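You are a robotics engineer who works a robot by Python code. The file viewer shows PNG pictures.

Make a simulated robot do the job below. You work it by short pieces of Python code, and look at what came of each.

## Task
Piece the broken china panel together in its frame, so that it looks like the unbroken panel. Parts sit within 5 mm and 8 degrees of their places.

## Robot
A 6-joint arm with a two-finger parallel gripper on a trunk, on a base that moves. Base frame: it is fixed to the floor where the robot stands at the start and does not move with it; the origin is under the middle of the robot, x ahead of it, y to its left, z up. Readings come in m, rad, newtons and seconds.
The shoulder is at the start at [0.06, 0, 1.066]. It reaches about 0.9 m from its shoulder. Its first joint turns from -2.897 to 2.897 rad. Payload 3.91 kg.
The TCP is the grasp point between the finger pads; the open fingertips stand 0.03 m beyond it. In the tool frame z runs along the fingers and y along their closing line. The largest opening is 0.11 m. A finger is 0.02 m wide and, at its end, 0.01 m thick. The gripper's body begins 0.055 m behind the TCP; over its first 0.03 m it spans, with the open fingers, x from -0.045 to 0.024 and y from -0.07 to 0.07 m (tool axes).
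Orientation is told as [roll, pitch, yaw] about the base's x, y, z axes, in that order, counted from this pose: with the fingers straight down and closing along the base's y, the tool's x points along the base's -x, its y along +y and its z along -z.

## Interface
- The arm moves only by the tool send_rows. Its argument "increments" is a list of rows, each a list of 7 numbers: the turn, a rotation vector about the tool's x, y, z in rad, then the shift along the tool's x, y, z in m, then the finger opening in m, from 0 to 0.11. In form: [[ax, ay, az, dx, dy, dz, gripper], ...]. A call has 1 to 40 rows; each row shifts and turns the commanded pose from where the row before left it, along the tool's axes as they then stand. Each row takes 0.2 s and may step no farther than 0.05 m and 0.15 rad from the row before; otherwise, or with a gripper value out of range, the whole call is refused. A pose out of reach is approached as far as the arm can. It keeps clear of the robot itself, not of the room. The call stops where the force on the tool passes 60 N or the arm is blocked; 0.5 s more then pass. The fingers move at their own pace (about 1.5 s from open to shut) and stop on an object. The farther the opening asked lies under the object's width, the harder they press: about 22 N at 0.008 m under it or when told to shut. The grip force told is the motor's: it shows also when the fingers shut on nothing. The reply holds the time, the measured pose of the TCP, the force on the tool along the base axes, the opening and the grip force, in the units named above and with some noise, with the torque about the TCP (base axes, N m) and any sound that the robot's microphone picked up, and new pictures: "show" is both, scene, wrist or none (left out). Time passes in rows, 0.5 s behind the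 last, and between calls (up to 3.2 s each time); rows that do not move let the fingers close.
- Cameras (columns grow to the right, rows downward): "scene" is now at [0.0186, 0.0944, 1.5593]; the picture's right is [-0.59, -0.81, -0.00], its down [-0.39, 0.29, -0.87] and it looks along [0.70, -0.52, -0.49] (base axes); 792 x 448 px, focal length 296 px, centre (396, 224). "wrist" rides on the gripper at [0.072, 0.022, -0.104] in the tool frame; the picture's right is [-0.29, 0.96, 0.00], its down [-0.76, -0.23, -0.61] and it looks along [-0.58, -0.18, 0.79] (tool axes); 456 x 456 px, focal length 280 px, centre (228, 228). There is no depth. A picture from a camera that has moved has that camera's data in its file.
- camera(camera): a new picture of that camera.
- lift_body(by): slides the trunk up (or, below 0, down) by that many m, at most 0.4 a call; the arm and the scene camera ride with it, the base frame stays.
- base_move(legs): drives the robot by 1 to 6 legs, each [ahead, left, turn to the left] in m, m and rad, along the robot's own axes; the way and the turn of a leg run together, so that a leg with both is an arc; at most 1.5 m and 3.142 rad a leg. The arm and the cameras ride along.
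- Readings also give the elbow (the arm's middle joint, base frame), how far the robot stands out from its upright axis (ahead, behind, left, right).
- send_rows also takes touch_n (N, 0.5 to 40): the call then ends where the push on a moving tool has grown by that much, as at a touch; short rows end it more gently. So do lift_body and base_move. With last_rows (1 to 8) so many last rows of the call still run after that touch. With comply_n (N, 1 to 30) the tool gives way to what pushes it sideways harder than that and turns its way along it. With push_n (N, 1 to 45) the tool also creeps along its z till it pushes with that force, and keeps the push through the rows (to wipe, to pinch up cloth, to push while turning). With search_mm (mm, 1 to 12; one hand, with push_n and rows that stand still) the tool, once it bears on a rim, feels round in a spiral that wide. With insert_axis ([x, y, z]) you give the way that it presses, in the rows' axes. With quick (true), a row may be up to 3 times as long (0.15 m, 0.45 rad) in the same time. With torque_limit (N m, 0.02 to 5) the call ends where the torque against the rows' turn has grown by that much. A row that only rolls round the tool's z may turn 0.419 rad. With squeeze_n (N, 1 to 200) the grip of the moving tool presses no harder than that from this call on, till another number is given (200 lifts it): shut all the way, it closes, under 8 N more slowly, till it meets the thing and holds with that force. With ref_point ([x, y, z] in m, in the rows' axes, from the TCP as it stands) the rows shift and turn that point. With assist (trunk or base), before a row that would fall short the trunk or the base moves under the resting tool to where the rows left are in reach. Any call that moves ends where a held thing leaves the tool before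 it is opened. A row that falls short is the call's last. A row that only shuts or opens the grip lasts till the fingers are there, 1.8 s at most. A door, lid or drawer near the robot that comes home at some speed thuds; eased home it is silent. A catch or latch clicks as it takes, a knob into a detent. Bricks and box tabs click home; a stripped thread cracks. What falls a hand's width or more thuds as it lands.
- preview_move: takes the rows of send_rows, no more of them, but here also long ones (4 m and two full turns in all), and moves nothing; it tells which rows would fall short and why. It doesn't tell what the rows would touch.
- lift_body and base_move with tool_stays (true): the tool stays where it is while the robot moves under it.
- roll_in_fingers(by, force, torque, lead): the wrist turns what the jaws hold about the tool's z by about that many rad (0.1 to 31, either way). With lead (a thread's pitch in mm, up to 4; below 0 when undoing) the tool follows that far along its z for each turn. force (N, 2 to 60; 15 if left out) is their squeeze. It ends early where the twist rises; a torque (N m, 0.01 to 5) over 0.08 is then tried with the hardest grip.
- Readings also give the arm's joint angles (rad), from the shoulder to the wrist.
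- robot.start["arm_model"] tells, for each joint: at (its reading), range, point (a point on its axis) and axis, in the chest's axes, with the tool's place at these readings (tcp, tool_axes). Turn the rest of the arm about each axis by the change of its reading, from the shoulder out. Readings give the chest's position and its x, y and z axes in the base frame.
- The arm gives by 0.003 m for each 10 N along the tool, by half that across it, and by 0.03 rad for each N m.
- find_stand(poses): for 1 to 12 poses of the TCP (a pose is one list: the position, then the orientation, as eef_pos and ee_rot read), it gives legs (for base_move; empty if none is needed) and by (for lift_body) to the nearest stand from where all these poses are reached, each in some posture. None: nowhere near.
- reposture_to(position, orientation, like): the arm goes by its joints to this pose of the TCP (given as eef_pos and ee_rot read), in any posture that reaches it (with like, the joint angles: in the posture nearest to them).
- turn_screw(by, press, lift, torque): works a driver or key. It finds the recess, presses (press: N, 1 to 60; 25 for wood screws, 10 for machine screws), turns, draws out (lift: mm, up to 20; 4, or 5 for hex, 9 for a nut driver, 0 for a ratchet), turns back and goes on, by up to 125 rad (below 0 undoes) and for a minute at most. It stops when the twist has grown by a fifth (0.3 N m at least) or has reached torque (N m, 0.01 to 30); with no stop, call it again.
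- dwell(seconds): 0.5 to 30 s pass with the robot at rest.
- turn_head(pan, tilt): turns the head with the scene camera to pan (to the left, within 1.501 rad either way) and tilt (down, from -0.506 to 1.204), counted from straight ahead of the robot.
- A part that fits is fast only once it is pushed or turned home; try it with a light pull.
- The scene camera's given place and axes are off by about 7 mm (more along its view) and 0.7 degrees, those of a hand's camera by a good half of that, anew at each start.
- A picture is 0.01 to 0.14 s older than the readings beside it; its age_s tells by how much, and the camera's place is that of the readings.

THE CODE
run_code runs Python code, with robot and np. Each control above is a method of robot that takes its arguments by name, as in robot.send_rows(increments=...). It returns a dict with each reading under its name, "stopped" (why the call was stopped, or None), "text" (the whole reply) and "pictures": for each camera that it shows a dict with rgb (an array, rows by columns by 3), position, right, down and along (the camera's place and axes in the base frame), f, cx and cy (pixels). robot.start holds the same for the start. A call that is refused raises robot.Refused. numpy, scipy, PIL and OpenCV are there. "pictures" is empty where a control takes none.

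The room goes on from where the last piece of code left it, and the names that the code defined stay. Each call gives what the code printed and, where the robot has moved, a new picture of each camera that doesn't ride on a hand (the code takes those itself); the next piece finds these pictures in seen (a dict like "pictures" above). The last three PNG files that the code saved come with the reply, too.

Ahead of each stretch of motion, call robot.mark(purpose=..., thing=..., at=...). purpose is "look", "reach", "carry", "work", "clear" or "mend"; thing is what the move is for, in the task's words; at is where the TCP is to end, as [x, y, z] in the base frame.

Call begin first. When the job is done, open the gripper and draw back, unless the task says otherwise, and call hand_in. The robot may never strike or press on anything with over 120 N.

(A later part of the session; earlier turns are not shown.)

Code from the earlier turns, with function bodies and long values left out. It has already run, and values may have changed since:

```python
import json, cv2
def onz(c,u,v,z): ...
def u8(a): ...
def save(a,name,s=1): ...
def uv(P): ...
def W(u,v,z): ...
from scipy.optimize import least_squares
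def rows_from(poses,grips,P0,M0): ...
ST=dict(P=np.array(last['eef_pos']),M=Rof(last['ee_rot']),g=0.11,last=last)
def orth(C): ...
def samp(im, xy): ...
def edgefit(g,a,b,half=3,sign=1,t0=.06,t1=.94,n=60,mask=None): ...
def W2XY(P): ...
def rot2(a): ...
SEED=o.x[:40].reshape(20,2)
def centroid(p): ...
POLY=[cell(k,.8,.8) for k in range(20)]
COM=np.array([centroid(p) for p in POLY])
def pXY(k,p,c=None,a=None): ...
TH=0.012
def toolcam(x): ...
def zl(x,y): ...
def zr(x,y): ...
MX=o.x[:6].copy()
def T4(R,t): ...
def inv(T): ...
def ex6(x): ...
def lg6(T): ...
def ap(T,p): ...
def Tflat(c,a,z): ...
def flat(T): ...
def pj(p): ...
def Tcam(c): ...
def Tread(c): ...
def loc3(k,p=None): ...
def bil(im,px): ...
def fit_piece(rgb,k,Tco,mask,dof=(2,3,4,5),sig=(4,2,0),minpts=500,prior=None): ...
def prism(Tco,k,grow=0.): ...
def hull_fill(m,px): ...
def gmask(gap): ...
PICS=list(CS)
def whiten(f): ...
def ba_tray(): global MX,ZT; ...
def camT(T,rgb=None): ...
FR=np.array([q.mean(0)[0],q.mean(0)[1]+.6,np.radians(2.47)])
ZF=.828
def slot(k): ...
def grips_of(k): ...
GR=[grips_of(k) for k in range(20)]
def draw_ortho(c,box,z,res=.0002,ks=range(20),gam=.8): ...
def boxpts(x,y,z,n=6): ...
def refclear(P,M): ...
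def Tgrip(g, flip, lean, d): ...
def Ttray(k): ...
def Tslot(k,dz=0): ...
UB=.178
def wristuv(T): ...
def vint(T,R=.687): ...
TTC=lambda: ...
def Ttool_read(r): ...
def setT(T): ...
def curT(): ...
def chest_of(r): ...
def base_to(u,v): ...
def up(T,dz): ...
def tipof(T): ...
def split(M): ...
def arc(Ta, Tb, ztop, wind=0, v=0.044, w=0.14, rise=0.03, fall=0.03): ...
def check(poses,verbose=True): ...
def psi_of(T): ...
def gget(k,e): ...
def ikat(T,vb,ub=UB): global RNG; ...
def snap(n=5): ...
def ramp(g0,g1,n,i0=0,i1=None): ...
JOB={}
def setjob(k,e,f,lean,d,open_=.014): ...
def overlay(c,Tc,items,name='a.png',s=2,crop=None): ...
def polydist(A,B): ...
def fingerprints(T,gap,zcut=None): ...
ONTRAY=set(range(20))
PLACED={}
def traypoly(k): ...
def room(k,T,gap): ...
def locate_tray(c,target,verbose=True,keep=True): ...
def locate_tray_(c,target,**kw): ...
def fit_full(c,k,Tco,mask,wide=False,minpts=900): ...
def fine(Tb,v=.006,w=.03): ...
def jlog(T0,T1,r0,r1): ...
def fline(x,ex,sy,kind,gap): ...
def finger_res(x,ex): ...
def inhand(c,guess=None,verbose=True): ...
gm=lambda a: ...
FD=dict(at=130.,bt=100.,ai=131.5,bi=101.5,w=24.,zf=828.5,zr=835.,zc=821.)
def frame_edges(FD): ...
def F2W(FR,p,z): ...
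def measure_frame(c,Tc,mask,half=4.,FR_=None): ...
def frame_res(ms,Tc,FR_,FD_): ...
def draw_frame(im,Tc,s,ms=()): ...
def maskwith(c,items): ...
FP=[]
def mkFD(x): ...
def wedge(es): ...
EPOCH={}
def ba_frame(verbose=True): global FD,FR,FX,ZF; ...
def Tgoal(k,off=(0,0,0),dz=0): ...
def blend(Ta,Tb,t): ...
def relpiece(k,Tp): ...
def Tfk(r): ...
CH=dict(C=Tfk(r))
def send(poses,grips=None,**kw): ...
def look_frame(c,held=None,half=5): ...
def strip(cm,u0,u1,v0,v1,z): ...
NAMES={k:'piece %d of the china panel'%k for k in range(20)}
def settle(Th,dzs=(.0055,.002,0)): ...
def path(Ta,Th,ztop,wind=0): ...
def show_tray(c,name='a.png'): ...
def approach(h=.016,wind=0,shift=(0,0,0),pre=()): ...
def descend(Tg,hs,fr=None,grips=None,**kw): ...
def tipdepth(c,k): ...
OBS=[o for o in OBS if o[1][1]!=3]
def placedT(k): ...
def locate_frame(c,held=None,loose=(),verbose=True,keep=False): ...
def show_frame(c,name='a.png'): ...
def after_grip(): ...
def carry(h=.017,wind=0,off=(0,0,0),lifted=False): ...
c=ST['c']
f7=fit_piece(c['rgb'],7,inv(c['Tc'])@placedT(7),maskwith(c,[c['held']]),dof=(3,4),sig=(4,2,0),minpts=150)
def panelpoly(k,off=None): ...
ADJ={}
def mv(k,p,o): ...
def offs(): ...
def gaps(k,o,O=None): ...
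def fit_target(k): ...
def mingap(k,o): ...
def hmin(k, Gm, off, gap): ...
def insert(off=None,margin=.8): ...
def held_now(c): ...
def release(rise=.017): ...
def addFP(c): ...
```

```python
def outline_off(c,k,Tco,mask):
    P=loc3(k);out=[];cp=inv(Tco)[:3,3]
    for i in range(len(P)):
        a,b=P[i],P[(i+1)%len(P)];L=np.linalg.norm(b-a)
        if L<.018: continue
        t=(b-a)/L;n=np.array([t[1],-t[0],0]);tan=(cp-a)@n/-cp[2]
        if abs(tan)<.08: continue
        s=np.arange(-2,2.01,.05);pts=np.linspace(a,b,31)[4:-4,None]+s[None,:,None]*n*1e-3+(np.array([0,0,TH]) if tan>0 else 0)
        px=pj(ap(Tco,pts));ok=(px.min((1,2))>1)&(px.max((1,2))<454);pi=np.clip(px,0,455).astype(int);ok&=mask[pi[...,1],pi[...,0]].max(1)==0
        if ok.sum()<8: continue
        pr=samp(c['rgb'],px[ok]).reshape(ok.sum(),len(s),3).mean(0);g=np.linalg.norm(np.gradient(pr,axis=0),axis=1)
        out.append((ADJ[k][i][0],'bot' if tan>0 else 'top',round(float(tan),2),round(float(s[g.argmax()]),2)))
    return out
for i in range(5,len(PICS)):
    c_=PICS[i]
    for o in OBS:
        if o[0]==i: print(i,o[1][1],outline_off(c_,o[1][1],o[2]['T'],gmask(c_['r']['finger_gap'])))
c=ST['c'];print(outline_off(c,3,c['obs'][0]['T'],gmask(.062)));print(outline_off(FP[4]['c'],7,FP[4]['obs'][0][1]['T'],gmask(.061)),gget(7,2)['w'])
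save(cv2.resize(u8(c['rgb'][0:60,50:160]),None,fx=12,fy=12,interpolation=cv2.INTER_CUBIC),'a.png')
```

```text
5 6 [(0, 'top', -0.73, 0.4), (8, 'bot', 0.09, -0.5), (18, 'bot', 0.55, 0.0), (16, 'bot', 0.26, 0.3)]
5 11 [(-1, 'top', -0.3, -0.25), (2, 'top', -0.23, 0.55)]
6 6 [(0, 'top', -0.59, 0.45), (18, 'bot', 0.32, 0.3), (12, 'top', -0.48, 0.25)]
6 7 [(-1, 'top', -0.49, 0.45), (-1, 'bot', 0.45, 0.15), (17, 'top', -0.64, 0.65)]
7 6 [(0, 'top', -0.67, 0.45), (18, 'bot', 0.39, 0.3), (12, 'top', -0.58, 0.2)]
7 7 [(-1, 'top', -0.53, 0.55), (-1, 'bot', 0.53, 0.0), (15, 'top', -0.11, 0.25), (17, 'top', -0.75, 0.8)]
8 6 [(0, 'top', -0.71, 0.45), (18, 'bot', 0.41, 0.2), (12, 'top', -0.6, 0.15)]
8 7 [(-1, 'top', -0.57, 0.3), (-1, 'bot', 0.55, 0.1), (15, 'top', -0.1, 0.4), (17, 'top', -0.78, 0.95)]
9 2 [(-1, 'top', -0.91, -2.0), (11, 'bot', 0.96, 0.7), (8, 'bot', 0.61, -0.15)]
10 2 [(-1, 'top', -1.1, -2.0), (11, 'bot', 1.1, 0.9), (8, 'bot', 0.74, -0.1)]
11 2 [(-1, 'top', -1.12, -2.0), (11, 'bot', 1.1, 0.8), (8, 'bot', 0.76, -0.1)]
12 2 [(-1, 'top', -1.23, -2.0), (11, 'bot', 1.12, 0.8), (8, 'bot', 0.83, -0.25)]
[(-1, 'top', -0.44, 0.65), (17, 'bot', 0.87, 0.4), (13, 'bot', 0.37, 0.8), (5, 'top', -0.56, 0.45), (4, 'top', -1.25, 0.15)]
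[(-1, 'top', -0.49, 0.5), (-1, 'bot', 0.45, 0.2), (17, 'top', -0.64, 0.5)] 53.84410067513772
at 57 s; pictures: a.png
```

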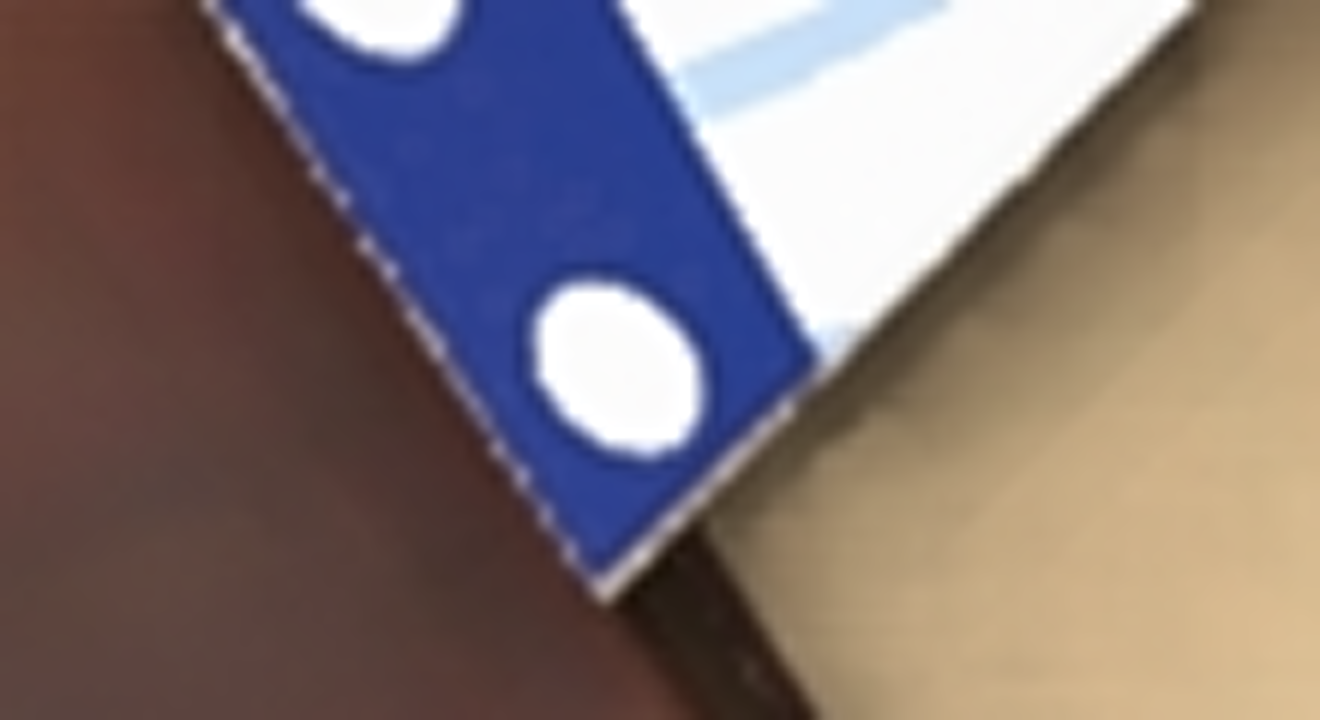

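```python
from scipy.optimize import linprog
import scipy.sparse as sp, time, random
G0,GW=.95,1.3
def gaps(k,o,O=None):
    O=offs() if O is None else O;out=[]
    for j,a,b,n in ADJ[k]:
        for p in (a,b):
            g=(GW if j<0 else G0)-(mv(k,p,o)-p)@n+((mv(j,p,O[j])-p)@n if j in O else 0);out.append((j,g,j<0 or j in O))
    return out
def jac(k,p,n): d=p-COM[k];return np.array([n[0],n[1],np.radians(1)*(d[0]*n[1]-d[1]*n[0])])
EJ={k:[(j,jac(k,p,n),None if j<0 else jac(j,p,n)) for j,a,b,n in ADJ[k] for p in (a,b)] for k in range(20)}
def plan_lp(order,O,cap=1.9,gfin=.5,omax=2.0,smax=3.5):
    n=len(order);ix={k:i for i,k in enumerate(order)};NV=11*n+1;A=[];b=[]   # per piece: off3, slide2, c, |off|3, |slide|2
    for i,k in enumerate(order):
        for j,Jk,Jj in EJ[k]:
            if j>=0 and j in ix and ix[j]>i: continue
            row=np.zeros(NV);row[11*i:11*i+3]=Jk;g=GW if j<0 else G0
            if j in O: g+=Jj@O[j]
            elif j>=0: row[11*ix[j]:11*ix[j]+3]=-Jj
            r1=row.copy();A.append(r1);b.append(g-(gfin if not (j<0 or j in O) else gfin))
            r2=row.copy();r2[11*i+3:11*i+5]=Jk[:2];r2[11*i+5]=1;A.append(r2);b.append(g)
        for a_,s_ in ((0,6),(1,7),(2,8),(3,9),(4,10)):
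            for sg in (1,-1): row=np.zeros(NV);row[11*i+a_]=sg;row[11*i+s_]=-1;A.append(row);b.append(0)
        row=np.zeros(NV);row[-1]=1;row[11*i+5]=-1;A.append(row);b.append(0)
    cost=np.r_[np.tile([0,0,0,0,0,-.3,.012,.012,.03,.03,.03],n),-1.5]
    bd=[(-omax,omax)]*2+[(-1,1)]+[(-smax,smax)]*2+[(None,cap)]+[(0,None)]*5
    o=linprog(cost,A_ub=sp.csr_matrix(np.array(A)),b_ub=b,bounds=bd*n+[(None,cap)],method='highs')
    if o.x is None: return 1e3,None
    return o.fun,{k:o.x[11*i:11*i+6] for i,k in enumerate(order)}
NEEDB={2,1,5,11,6};NEEDC={12,16,18,19}
def valid(od): return od[0]==2 and max(od.index(k) for k in NEEDB)<min(od.index(k) for k in NEEDC)
O=offs();random.seed(1);t0=time.time();res_=[]
for rep in range(3):
    od=[2,1,11,4,5,17,15,9,13,10,0,6,8,14,19,12,18,16];cur=plan_lp(od,O)[0];best=(cur,od)
    for it in range(900):
        T_=.08*(1-it/900)+.003;n_=od[:];k=n_.pop(random.randrange(1,18));n_.insert(random.randrange(1,18),k)
        if n_==od or not valid(n_): continue
        f_=plan_lp(n_,O)[0]
        if f_<cur or random.random()<np.exp((cur-f_)/T_): od,cur=n_,f_
        if cur<best[0]: best=(cur,od)
    res_.append(best);pl=plan_lp(best[1],O)[1];print(round(best[0],2),best[1],[round(pl[k][5],1) for k in best[1]],round(time.time()-t0))
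od=min(res_)[1];pl=plan_lp(od,O)[1]
for k in od: print(k,pl[k].round(2))
```

```text
-9.7 [2, 17, 15, 9, 4, 5, 13, 11, 1, 10, 0, 8, 6, 16, 19, 12, 18, 14] [np.float64(1.9), np.float64(1.9), np.float64(1.9), np.float64(1.9), np.float64(1.2), np.float64(1.9), np.float64(1.9), np.float64(1.2), np.float64(1.6), np.float64(1.9), np.float64(1.9), np.float64(1.9), np.float64(1.9), np.float64(1.9), np.float64(1.8), np.float64(1.3), np.float64(1.6), np.float64(1.2)] 9
-9.7 [2, 11, 17, 15, 4, 14, 5, 1, 9, 8, 13, 10, 0, 6, 16, 19, 18, 12] [np.float64(1.9), np.float64(1.4), np.float64(1.8), np.float64(1.9), np.float64(1.2), np.float64(1.9), np.float64(1.9), np.float64(1.4), np.float64(1.9), np.float64(1.9), np.float64(1.9), np.float64(1.5), np.float64(1.9), np.float64(1.9), np.float64(1.9), np.float64(1.8), np.float64(1.4), np.float64(1.7)] 18
-9.4 [2, 17, 15, 4, 11, 5, 9, 1, 14, 6, 19, 13, 10, 16, 8, 0, 18, 12] [np.float64(1.9), np.float64(1.9), np.float64(1.9), np.float64(1.2), np.float64(1.4), np.float64(1.9), np.float64(1.9), np.float64(1.4), np.float64(1.9), np.float64(1.9), np.float64(1.9), np.float64(1.9), np.float64(1.9), np.float64(1.2), np.float64(1.3), np.float64(1.2), np.float64(1.2), np.float64(1.2)] 27
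2 [ 0.1  0.8 -0.  -0.  -1.4  1.9]
17 [-0.43 -0.9  -0.   -3.5  -0.    1.85]
15 [-0.32  0.34 -0.   -1.16 -0.94  1.9 ]
9 [-0.33  0.04 -0.   -1.18 -0.8   1.9 ]
4 [-0.9  -0.09 -0.   -3.5  -0.    1.21]
5 [-0.44 -0.1  -0.   -1.27  0.7   1.9 ]
13 [ 0.81 -0.16 -0.   -3.24  0.41  1.9 ]
11 [-0.06  0.3  -0.   -0.   -0.24  1.24]
1 [-0.39  0.8  -0.   -0.35 -3.5   1.57]
10 [-0.24  0.96 -0.   -1.15 -1.77  1.9 ]
0 [ 0.84  1.15 -0.   -2.18 -0.89  1.9 ]
8 [ 0.21  0.77 -0.   -1.84 -0.71  1.9 ]
6 [ 1.29  1.17  0.   -1.15 -1.35  1.9 ]
16 [-0.72 -0.73 -0.    1.29  1.3   1.87]
19 [-0.   -0.   -0.   -1.39  0.49  1.79]
12 [-0.34 -0.03 -0.   -0.   -0.    1.27]
18 [ 0.31 -0.23 -0.   -0.    0.    1.61]
14 [-0.09 -0.   -0.   -0.   -0.    1.21]
at 57 s; pictures: none, as the robot has not moved
```

```python
LEANS={0:{3:26,2:27},1:{3:30},2:{4:24}}
def over(k,g,lean):
    T=Tslot(k)@Tgrip(g,1,lean,.007 if lean else .0045);s=set()
    for sy in (1,-1):
        P=ap(T,[(x,sy*(g['w']*5e-4+y),.03) for x in (-.0105,.0105) for y in (0,.015)]);F=cv2.convexHull(np.float32((W2XY(P)-FR[:2])@rot2(FR[2])+[130,100]))[:,0].astype(float)
        s|={j for j in range(20) if j!=k and polydist(F,POLY[j])<1}
    return s
CAND={}
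for k in range(20):
    if k in PLACED: continue
    gs=[g for g in GR[k] if g['edge'] in LEANS[k]] if k in LEANS else [g for g in GR[k] if (g['vertex'] or g['slope']<5.5) and g['score']>min(1.2,GR[k][0]['score']-.1) and g['L']>15]
    CAND[k]=[(g['edge'],g['score'],over(k,g,LEANS.get(k,{}).get(g['edge'],0))) for g in gs];print(k,[(e,round(s,1),o) for e,s,o in CAND[k]])
def dropcost(od):
    done=set(PLACED);c=0;ch={}
    for k in od:
        v=min(((.25 if k in LEANS else .08)*bool(o&done)-.012*s,e,bool(o&done)) for e,s,o in CAND[k]);c+=v[0];ch[k]=v[1:];done.add(k)
    return c,ch
def valid(od): return max(od.index(k) for k in NEEDB)<min(od.index(k) for k in NEEDC) and od.index(2)<min(od.index(k) for k in od if k not in(2,17,15))
res_=[];t0=time.time()
for rep in range(5):
    od=[2,11,17,15,4,14,5,1,9,8,13,10,0,6,16,19,18,12];F_=lambda od:plan_lp(od,O,cap=1.8)[0]+dropcost(od)[0];cur=F_(od);best=(cur,od)
    for it in range(1100):
        T_=.08*(1-it/1100)+.003;n_=od[:];k=n_.pop(random.randrange(0,18));n_.insert(random.randrange(0,18),k)
        if n_==od or not valid(n_): continue
        f_=F_(n_)
        if f_<cur or random.random()<np.exp((cur-f_)/T_): od,cur=n_,f_
        if cur<best[0]: best=(cur,od)
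    res_.append(best);pl=plan_lp(best[1],O,cap=1.8)[1];ch=dropcost(best[1])[1];print(round(best[0],2),' '.join('%d(%.1f%s)'%(k,pl[k][5],'d' if ch[k][1] else '') for k in best[1]),round(time.time()-t0))
```

```text
0 [(3, np.float64(4.9), {8, 19, 5, 6}), (2, np.float64(2.0), {10, 19, 12})]
1 [(3, np.float64(2.3), {10, 2, 15})]
2 [(4, np.float64(2.6), {1, 11})]
4 [(3, np.float64(0.2), {5})]
5 [(1, np.float64(2.9), {0, 19, 4}), (3, np.float64(2.2), {4, 13}), (5, np.float64(1.6), {3, 19, 4})]
6 [(4, np.float64(4.2), {8, 18, 12, 14}), (2, np.float64(4.0), {0, 18, 19, 12})]
8 [(2, np.float64(4.2), {1, 18, 6, 14}), (0, np.float64(3.3), {0, 2, 6, 10, 11, 14}), (6, np.float64(1.3), {1, 2, 6}), (3, np.float64(1.3), {1, 2, 6})]
9 [(1, np.float64(2.0), {17, 13, 15}), (3, np.float64(1.9), {17, 10, 13})]
10 [(4, np.float64(4.2), {8, 9, 13, 1}), (5, np.float64(3.4), {0, 9, 8, 15}), (0, np.float64(1.8), {0, 1, 13})]
11 [(2, np.float64(2.0), {14})]
12 [(1, np.float64(4.1), {16, 19, 6}), (3, np.float64(3.6), {19, 6})]
13 [(1, np.float64(4.8), {9, 10, 5}), (3, np.float64(4.1), {0, 9, 19, 5}), (2, np.float64(2.3), {0, 10, 3, 5}), (0, np.float64(1.3), {0, 9, 3, 17})]
14 [(4, np.float64(1.8), {8}), (2, np.float64(1.8), {8})]
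15 [(4, np.float64(4.8), {9, 17, 1}), (5, np.float64(2.5), {1, 10, 7})]
16 [(4, np.float64(2.6), {12, 6}), (1, np.float64(1.5), {12})]
17 [(1, np.float64(4.6), {9, 3, 13, 7}), (2, np.float64(3.4), {3, 15, 7}), (3, np.float64(3.0), {9, 7}), (4, np.float64(2.4), {3, 7, 15})]
18 [(0, np.float64(-0.0), {6, 14})]
19 [(0, np.float64(1.3), {0}), (2, np.float64(1.3), {0})]
-8.74 2(1.8) 11(1.3) 17(1.8d) 15(1.8d) 4(1.2) 14(1.8) 5(1.8d) 1(1.6d) 9(1.8d) 8(1.8d) 13(1.8d) 10(1.5d) 0(1.8d) 6(1.8d) 16(1.8) 19(1.8d) 18(1.4d) 12(1.6d) 9
-8.74 2(1.8) 11(1.3) 17(1.8d) 15(1.8d) 4(1.2) 14(1.8) 5(1.8d) 1(1.6d) 9(1.8d) 8(1.8d) 13(1.8d) 10(1.5d) 0(1.8d) 6(1.8d) 16(1.8) 19(1.8d) 18(1.4d) 12(1.6d) 17
-8.74 17(1.8d) 15(1.8d) 2(1.8) 1(1.6d) 11(1.3) 14(1.8) 8(1.8d) 4(1.2) 9(1.8d) 5(1.8d) 13(1.8d) 10(1.5d) 0(1.8d) 6(1.8d) 19(1.8d) 16(1.8) 12(1.6d) 18(1.4d) 26
-8.74 17(1.8d) 15(1.8d) 2(1.8) 1(1.6d) 11(1.3) 14(1.8) 8(1.8d) 4(1.2) 5(1.8d) 9(1.8d) 13(1.8d) 10(1.5d) 0(1.8d) 6(1.8d) 16(1.8) 18(1.4d) 19(1.8d) 12(1.6d) 33
-8.74 2(1.8) 11(1.3) 17(1.8d) 15(1.8d) 4(1.2) 14(1.8) 5(1.8d) 1(1.6d) 9(1.8d) 8(1.8d) 13(1.8d) 10(1.5d) 0(1.8d) 6(1.8d) 16(1.8) 19(1.8d) 18(1.4d) 12(1.6d) 40
at 57 s; pictures: none, as the robot has not moved
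```

```python
ORDER=[2,11,17,15,1,4,14,5,9,8,13,10,0,6,16,19,18,12]
addFP(ST['c'])
def grasp():
    k=JOB['k'];c=ST['c'];setT(c['Tt']);T0=curT();Tg=Ttray(k)@JOB['G'];h0=(T0[2,3]-Tg[2,3])*1e3
    hs=[h0-2.5,h0-7]+[h for h in np.linspace(h0-7,1.5,max(2,int(np.ceil((h0-8.5)/4.7))+1))[1:]]+[0];ps=[]
    for i,h in enumerate(hs):
        P,M=blend(T0,Tg,[.4,.9,1][min(i,2)]);P[2]=Tg[2,3]+h*1e-3;ps.append((P,M))
    robot.mark(purpose='reach',thing=NAMES[k],at=Tg[:3,3].tolist());gc=round(JOB['g']['w']*1e-3-.014,4)
    r=send(ps+[ps[-1]]*2,[ST['g']]*len(ps)+[gc]*2,touch_n=15,squeeze_n=12)
    if r['stopped']: return False
    ok=after_grip();JOB['cg']=ST['c'];show_tray(ST['c']);return ok
setjob(2,4,1,24,.0075,.012)
mv_=approach()
```

```text
room [(54.7, 1, 'rim', 31.8), (80.0, 6, 'rim', 24.5)]
rows 16 ikerr 0.0000 j4min 0.36 j6 0.79..1.00 j7 -0.11..0.93 refclear 0.124 wristz 1.09
  [16 rows 3.6s] dq [  748.   135.  -261.   402.   -26. -1047.] ej [-0.4 -3.7  3.8 -3.4  1.4  0.6] tip err rad/tan/z [-0.7 -0.3  1.1] gap 0.0801 F [-0.2, 0.2, 0.1] None
  piece 2 frac 1.00 rms 0.050 [ 0.1 -2.7 -0.9  0.4 -0.7 -1.2]
  cam corr [ 0.11 -0.02  0.   -0.07 -0.46  0.26] target moved [-0.55 -0.06 -2.34] cost 0.6
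tool vs wanted [ 0.5 -1.1  6.6  2.2 -2.5  0.8]
at 61 s; pictures: scene, a.png
```

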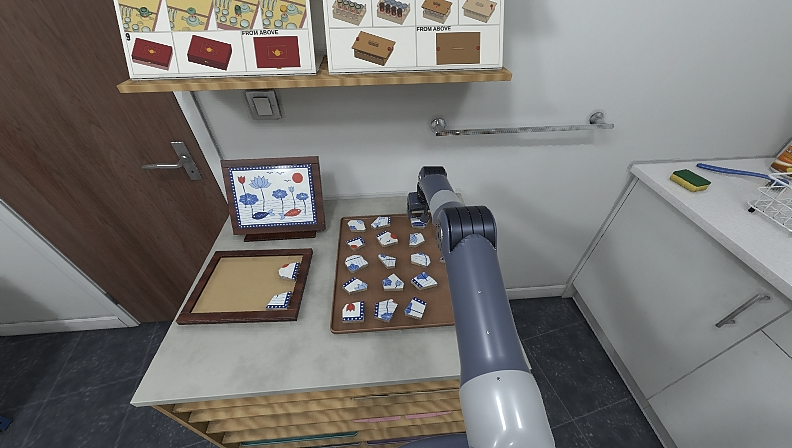

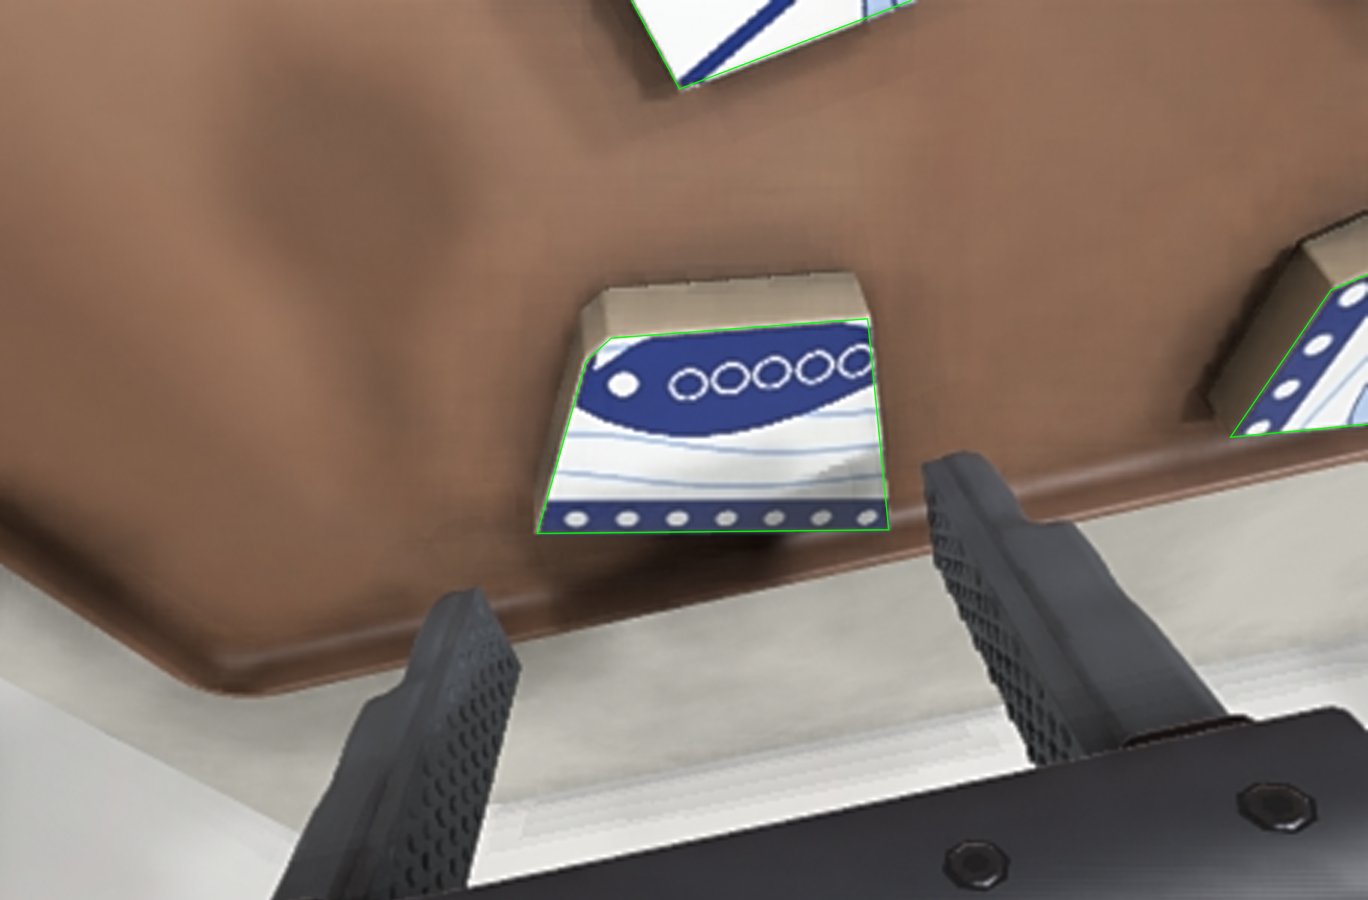

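```python
def use_cmd_heading():
    d=Tfk(ST['last'])[:3,:3].T@CH['C'][:3,:3];ST['M']=orth(ST['M']@d)
if grasp():
    ONTRAY.discard(2);pl=plan_lp(ORDER,offs(),cap=1.8)[1][2];print(pl);VB=-.04
    ch,hd=chest_of(ST['last']);shift=W(UB,VB,0)-ch*[1,1,0]
    Th=Tgoal(2,(pl[0]+pl[3],pl[1]+pl[4],pl[2]),.036)@JOB['Gm'];Tm=Th.copy();Tm[:3,3]-=shift;use_cmd_heading()
    ps=arc(curT(),Tm,tipof(Tm)[2],wind=1)
    print(np.degrees(split(curT()[:3,:3])[0]-split(Tm[:3,:3])[0]),check(ps));print(robot.preview_move(increments=rows_from(ps,[ST['g']]*len(ps),ST['P'],ST['M']))['text'])
```

```text
[8 rows 2.5s] dq [ -3.  45. -24.   3. -22.  -4.] ej [ 0.4  0.5 -6.  -0.7  8.   1. ] tip err rad/tan/z [ 0.1 -0.4  1.3] gap 0.068 F [-0.3, 0.0, -0.1] None
  piece 2 frac 1.00 rms 0.049 [-8.  -0.4  6.  -0.3  0.1  0.3]
  cam corr [ 0.04 -0.    0.01 -0.   -0.03  0.02] target moved [0.26 0.39 5.16] cost 0.2
tips [ 7.45  7.57 -0.34 -0.22] vs plan [-3.9  0.8 -4.4 -1.1  0.4  0.5] width 68.1 gap 68.0 force 10.5
[ 0.2798  0.8    -0.     -0.     -1.3     1.8   ]
rows 28 ikerr 0.0000 j4min 0.37 j6 0.93..1.79 j7 -2.88..-0.11 refclear 0.138 wristz 1.09
-196.41385632430342 True
every row is in reach
at 63 s; pictures: scene, a.png
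```

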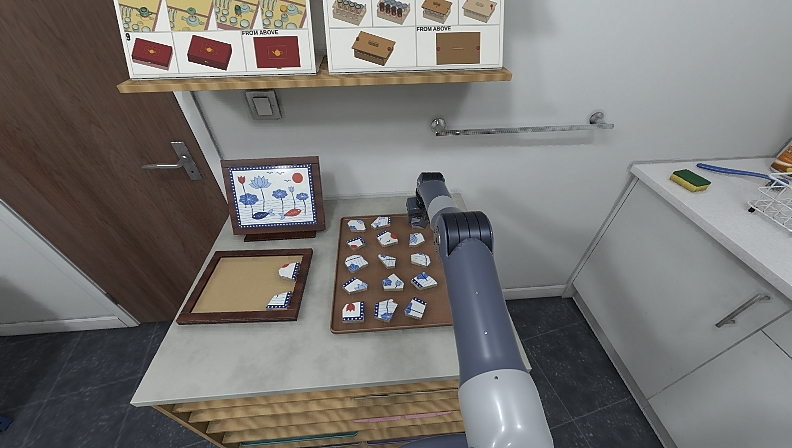

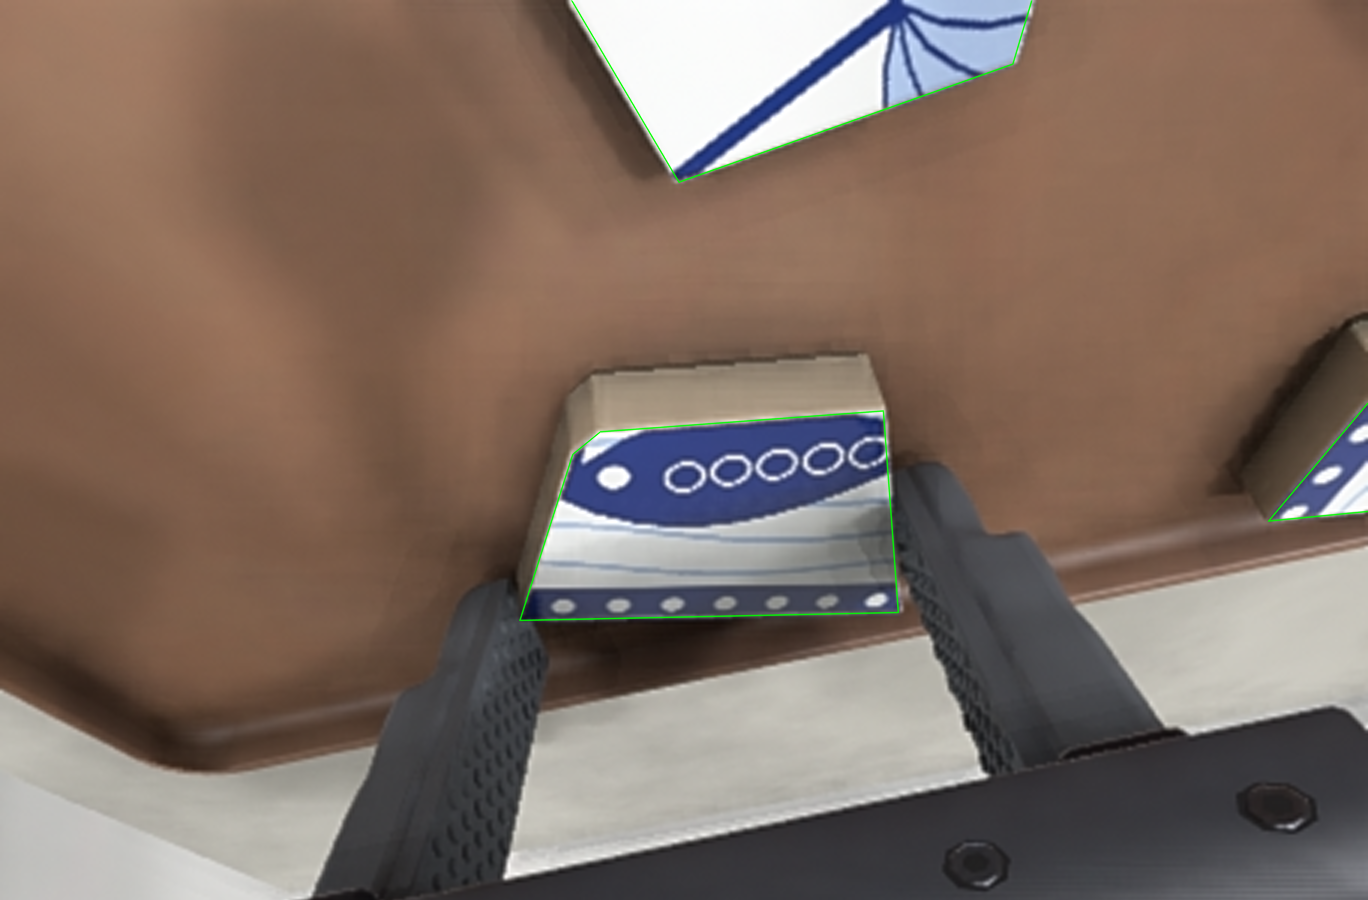

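```python
robot.mark(purpose='carry',thing=NAMES[2],at=(Tgoal(2)@JOB['Gm'])[:3,3].tolist())
r=send(ps)
if not r['stopped'] and r['grip_force']>6:
    r=base_to(UB,VB);Th=Tgoal(2,(pl[0]+pl[3],pl[1]+pl[4],pl[2]),.012)@JOB['Gm'];h0=(ST['P'][2]-Th[2,3])*1e3
    if not r['stopped']:
        r=descend(Th,[h0-4,h0-11,5.5,2,0],[.5,1]);c=snap();locate_frame(c,2);show_frame(c);ST['c']=c;print('slip',held_now(c)[1].round(2))
```

```text
[28 rows 6.0s] dq [ -640.   -91.    64.    59.   847. -2768.] ej [-1.1  0.1 -3.  -1.4  2.5 -2.5] tip err rad/tan/z [0.3 0.3 0.8] gap 0.068 F [-0.5, 0.4, -1.1] None
base None [ 0.1777 -0.0397  1.0659] -0.5928006585851334 0.068
  [5 rows 1.3s] dq [ -1.  38.  -1.   0. -39.  -5.] ej [-0.5 -4.4  7.5 -0.4 -0.7  1.3] tip err rad/tan/z [-1.3  0.2  0.7] gap 0.068 F [0.0, 1.2, -1.2] None
  in hand: frac 0.98 rms 0.073 piece vs plan (tool axes) [-6.   2.6 -2.5  1.1  2.   0.8] sd [15.7 13.3 13.4  0.5  1.5  1.2]
  cam corr [ 0.08 -2.3  -0.3   1.37  0.33 -2.77] edges [(2, 'liner', 24, 0.3), (2, 'otop', 53, -0.5), (3, 'liner', 20, -0.5), (3, 'otop', 33, 0.6)] cost 41.4
  HELD x,y,deg,h: by picture [ 0.52 -3.73 -0.   13.73] by grip [ 0.77 -2.64  0.18 12.92]
slip [-2.76 -0.01 -0.09]
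at 73 s; pictures: scene, a.png
```

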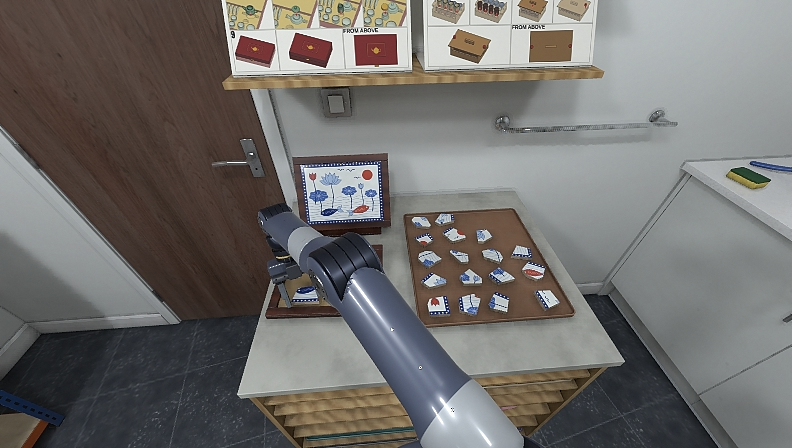

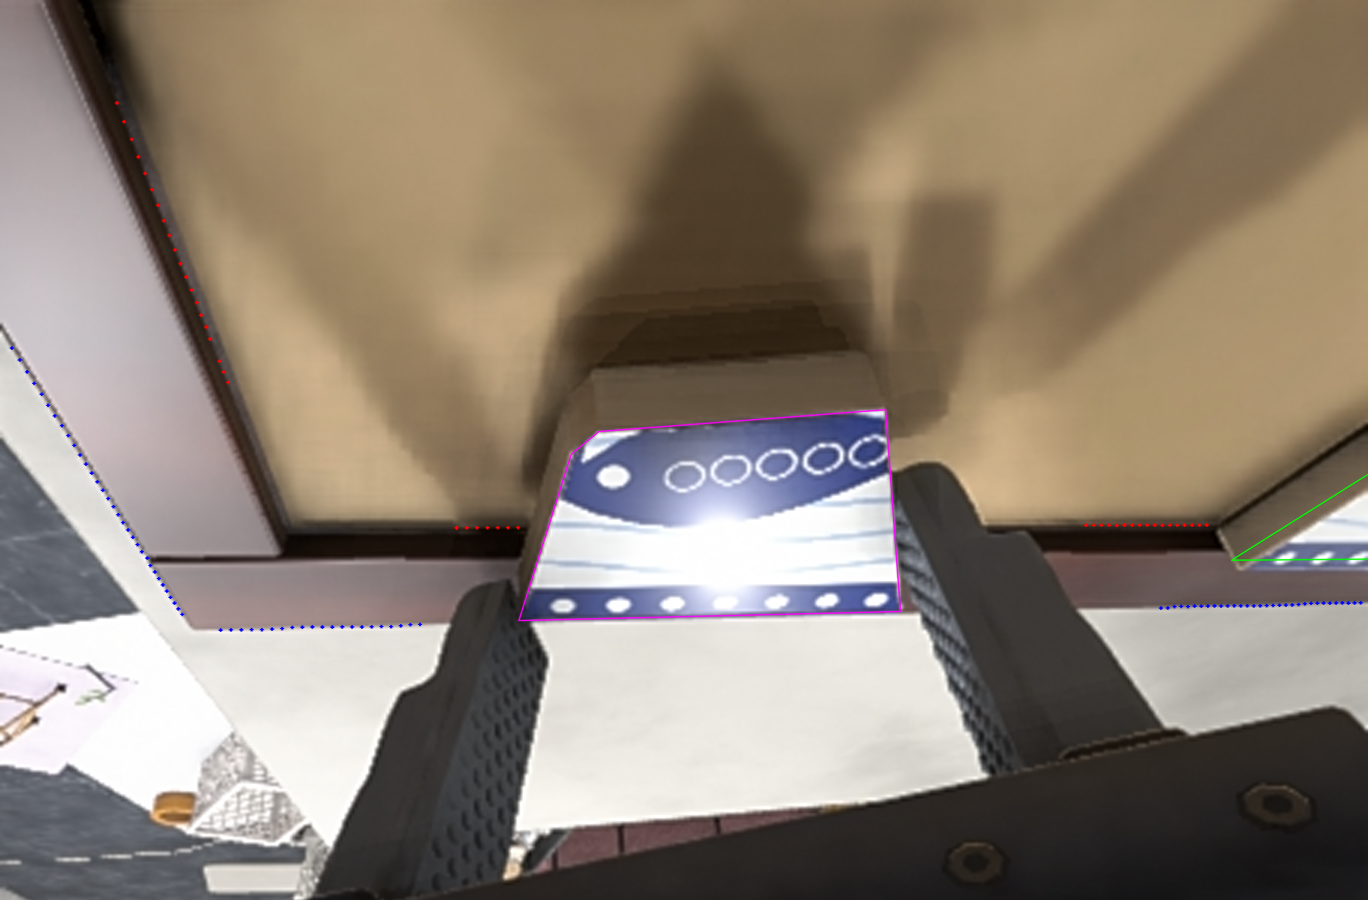

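```python
def locate_frame(c,held=None,loose=(),verbose=True,sp_=(1.3,1.3,1.3,1.6,1.6,.8),minpts=600):
    T0=Tread(c)@ex6(MX);items=[]
    if held is not None:
        c['held']=(held,inv(TTC())@inv(JOB['Gm']));items=[c['held']]
    m0=maskwith(c,items);Tc=T0;d=np.zeros(6);obs=[]
    Rw=T0[:3,:3];SP=np.array(sp_)
    for it,half in enumerate((6,2.5)):
        obs=[]
        for k in PLACED:
            Tco=inv(Tc)@placedT(k)
            if Tco[2,3]<.05: continue
            f=fit_full(c,k,Tco,m0,minpts=minpts)
            if f is not None and f['rms']<.085: obs.append(f)
            elif f is not None and it: print('  poor fit',k,round(f['rms'],3))
        m1=maskwith(c,items+[(k,inv(Tc)@placedT(k)) for k in PLACED]);Ls=[whiten(f) for f in obs]
        ms=measure_frame(c,Tc,m1,half=half)
        es=frame_res(ms,Tc,FR,FD);ms=[dict(m,px=m['px'][np.abs(e-np.median(e))<(1.5,.8)[it]]) for m,e in zip(ms,es)];ms=[m for m in ms if len(m['px'])>=4]
        def res(x):
            Tc=T0@ex6(x[:6]);e=[np.r_[x[:3],Rw@x[3:6]]/SP,wedge([e_*(.6 if m['kind']=='liner' else 1) for m,e_ in zip(ms,frame_res(ms,Tc,FR,FD))])]
            for j,(f,L) in enumerate(zip(obs,Ls)):
                k=f['k'];s=x[6+3*j:9+3*j];z=s/([6,6,100] if k in loose else [.25,.25,6]);n2=z@z+1e-9
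                e.append(z*np.sqrt(6*np.log1p(n2/6)/n2));e.append(L@lg6(inv(f['T'])@inv(Tc)@Tflat(PLACED[k][:2]+s[:2],PLACED[k][2]+s[2]*1e-3,ZF+TH)))
            return np.concatenate(e)
        o=least_squares(res,np.r_[d,np.zeros(3*len(obs))]);d=o.x[:6];Tc=T0@ex6(d)
    c['Tc']=Tc;c['Tt']=Tc@inv(TTC());c['ms']=ms;c['obs']=obs
    for j,f in enumerate(obs):
        k=f['k'];s=o.x[6+3*j:9+3*j];big=k in loose or np.hypot(*s[:2])>.6
        PLACED[k]=PLACED[k]+s*[1,1,1e-3]*(1 if big else .6)
        if verbose: print('  placed',k,'frac %.2f rms %.3f'%(f['frac'],f['rms']),'off',relpiece(k,placedT(k))[:3].round(2),'change',s.round(1),'free tilt/z',lg6(inv(placedT(k))@Tc@f['T'])[[0,1,5]].round(1))
    if verbose: print('  cam corr',np.r_[d[:3],uv(Rw@d[3:])].round(2),'edges',[(m['side'],m['kind'],len(m['px']),round(float(e.mean()),1)) for m,e in zip(ms,frame_res(ms,Tc,FR,FD))],'cost %.1f'%o.cost)
    if held is not None:
        Cv=np.linalg.inv(o.jac.T@o.jac)[:6,:6];H=c['held'][1];b=relpiece(held,Tc@H);J=np.array([relpiece(held,T0@ex6(d+e*.1)@H)-b for e in np.eye(6)]).T/.1
        print('  HELD x,y,deg,h',b.round(2),'sd',np.sqrt(np.diag(J@Cv@J.T)).round(2))
    return Tc
P0=dict(PLACED);locate_frame(c,2,minpts=350);show_frame(c)
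im=overlay(c,c['Tc'],[(7,placedT(7),(0,255,0))],None,s=8);draw_frame(im,c['Tc'],8,c['ms'])
save(np.hstack([im[130*8:220*8,30*8:130*8],im[130*8:220*8,356*8:]]),'b.png')
```

```text
placed 7 frac 0.30 rms 0.076 off [-2.97  1.59 -0.25] change [-3.   2.6 -9.9] free tilt/z [-0.2 -0.1 -0.2]
  cam corr [-0.19 -1.77 -0.42  3.45 -1.05  2.32] edges [(2, 'liner', 24, 0.7), (2, 'otop', 54, -0.3), (3, 'liner', 20, -0.6), (3, 'otop', 33, 0.3)] cost 35.5
  HELD x,y,deg,h [ 0.92 -3.73  0.15 13.48] sd [0.19 0.48 0.06 0.34]
at 73 s; pictures: a.png, b.png
```

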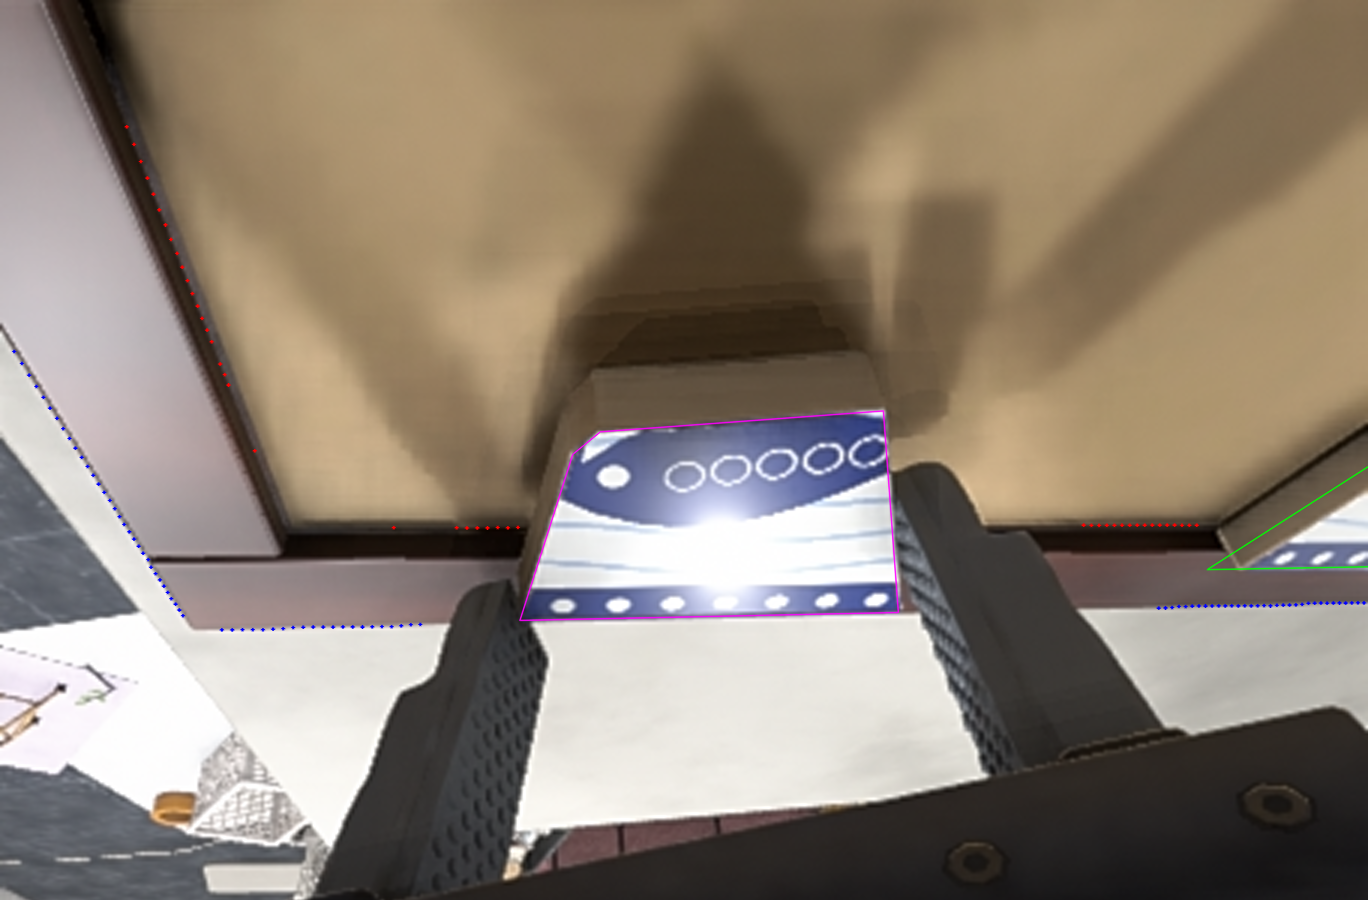

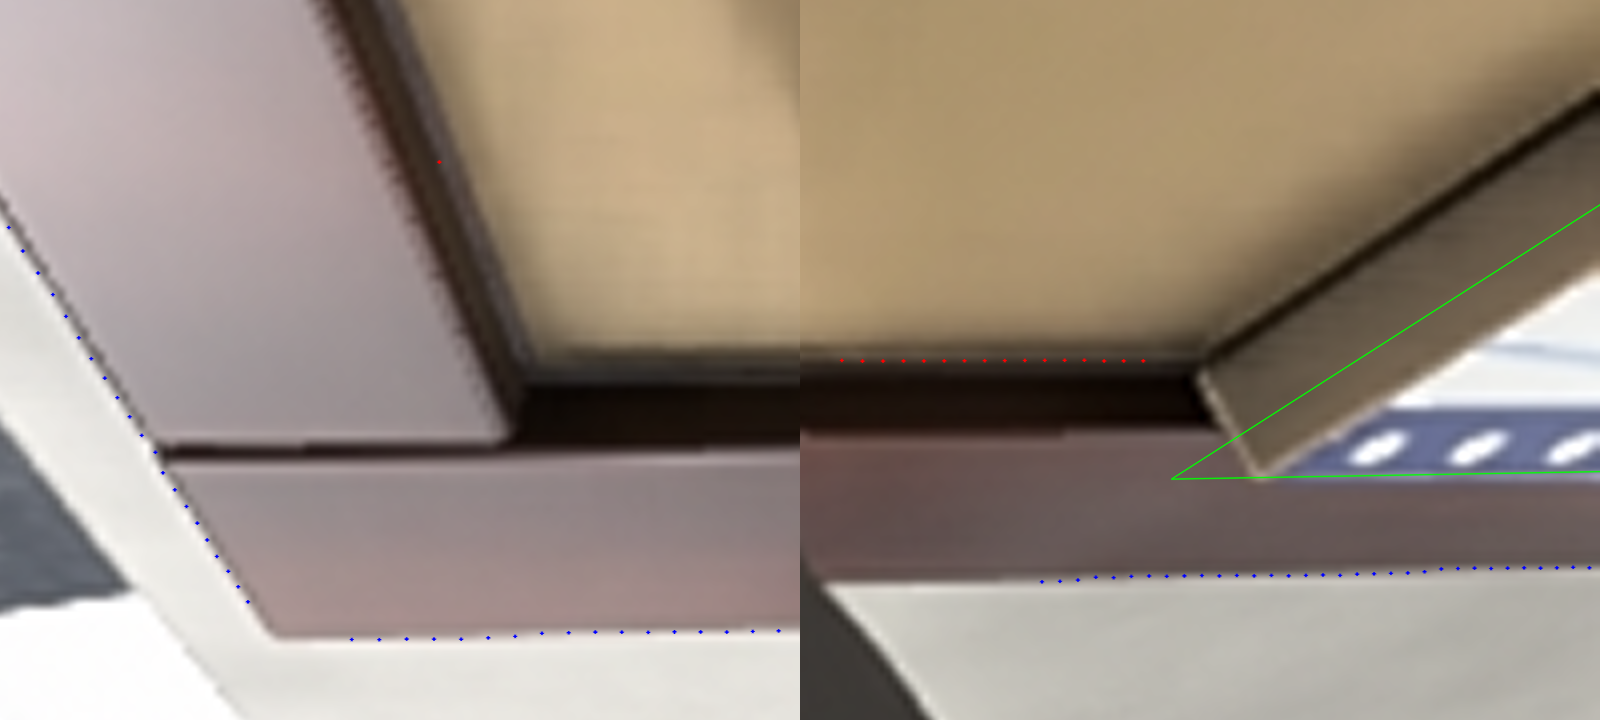

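```python
PLACED[7]=P0[7].copy();C2=c
def mkFD(x): return dict(at=x[0],bt=x[0]-30,ai=x[1],bi=x[1]-30,w=x[2],zf=x[3],zr=x[4],zc=x[5])
_fe=frame_edges
def frame_edges(FD):
    E=_fe(FD)
    for side in range(4):
        s_,k_,n,t,d,l,z=E[side*4+1];E.append((side,'foot',n,t,d,l,FD['zf']-.2));E.append((side,'itop',n,t,d+.2,l,FD['zr']-.2))
    return E
import re
src_skip=('foot','itop')
_mf=measure_frame
def measure_frame(c,Tc,mask,half=4.,FR_=None): return [m for m in _mf(c,Tc,mask,half,FR_) if m['kind'] not in src_skip]
g=C2['rgb'].mean(2).astype(np.float32);gr=C2['rgb'][...,0].astype(np.float32)-C2['rgb'][...,2]
zl=lambda x,y:(30+x/8,130+y/8);zr=lambda x,y:(356+(x-800)/8,130+y/8)
man=[]
for side,kind,a,b,img,sg,t0,t1 in [(2,'foot',zl(530,385),zr(1190,374),g,-1,0,.22),(2,'itop',zl(520,450),zr(1200,430),g,1,0,.22),(2,'itop',zl(520,450),zr(1200,430),g,1,.82,.99),(2,'foot',zl(530,385),zr(1190,374),g,-1,.82,.98),
     (3,'itop',(25,0),zl(505,435),g,1,.05,.95),(3,'foot',(31,0),zl(520,385),g,-1,.3,.95),(3,'liner',(35,0),zl(535,360),gr,-1,.3,.95)]:
    a=np.array(a,float);b=np.array(b,float);A,B=a+(b-a)*t0,a+(b-a)*t1;l=edgefit(img,A,B,1.6,sg,0,1);print(side,kind,A,B,l)
    man.append(dict(ei=(side*4 if kind=='liner' else 16+side*2+(kind=='itop')),side=side,kind=kind,px=np.linspace(l[0],l[1],8)))
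Tc=Tread(C2)@ex6(MX);cm=camT(Tc)
for m in man+[m for m in C2['ms']]:
    z=dict(foot=831.3,liner=831.5,itop=837.3,otop=837.5)[m['kind']];q=np.array([(W2XY(onz(cm,*p,z*1e-3))-FR[:2])@rot2(FR[2]) for p in m['px']]);print(m['side'],m['kind'],q[:,1 if m['side']==2 else 0].mean().round(2))
print('7 corner',(W2XY(onz(cm,413.75,189.75,ZF+TH))-FR[:2])@rot2(FR[2]),(W2XY(onz(cm,406,176.5,ZF))-FR[:2])@rot2(FR[2]),panelpoly(7)-[130,100],uv(Tc[:3,3]))
```

```text
2 foot [ 96.25  178.125] [164.12   177.8225] (array([ 96.2494, 177.9856]), array([164.1214, 178.126 ]), np.float64(0.0023077640824060983))
2 itop [ 95.   186.25] [163.42 185.7 ] (array([ 95.0042, 186.7754]), array([163.428 , 186.6723]), np.float64(0.019006385722925047))
2 itop [350.02 184.2 ] [402.89  183.775] (array([350.0268, 185.0435]), array([402.8904, 183.8051]), np.float64(0.20725487125424025))
numpy/_core/fromnumeric.py:3860: RuntimeWarning: Mean of empty slice.
  return _methods._mean(a, axis=axis, dtype=dtype,
numpy/_core/_methods.py:144: RuntimeWarning: invalid value encountered in scalar divide
  ret = ret.dtype.type(ret / rcount)
2 foot [349.22   176.9975] [398.58   176.7775] (array([349.22  , 176.9975]), array([398.58  , 176.7775]), np.float64(nan))
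3 itop [28.4062  9.2188] [ 89.7188 175.1562] (array([28.4921,  9.187 ]), array([ 88.9919, 175.4241]), np.float64(0.6108007058776942))
3 foot [50.2    53.4375] [ 91.8    169.2188] (array([51.6069, 52.935 ]), array([ 91.7393, 169.2435]), np.float64(0.48151961862511794))
3 liner [53.5625 52.5   ] [ 93.7812 166.25  ] (array([50.7156, 53.5038]), array([ 93.8869, 166.2137]), np.float64(0.0677619689622099))
2 foot 102.25
2 itop 102.72
2 itop 102.93
2 foot 102.18
3 itop -129.3
3 foot -129.45
3 liner -128.84
2 liner 100.12
2 otop 124.87
3 liner -130.18
3 otop -153.34
7 corner [ 74.4237 101.3482] [ 74.6158 101.711 ] [[129.2736  44.6506]
 [128.9741  98.2162]
 [ 71.9988  97.8976]
 [ 85.8979  58.4434]] [0.8121 0.351  0.9432]
at 73 s; pictures: none, as the robot has not moved
```

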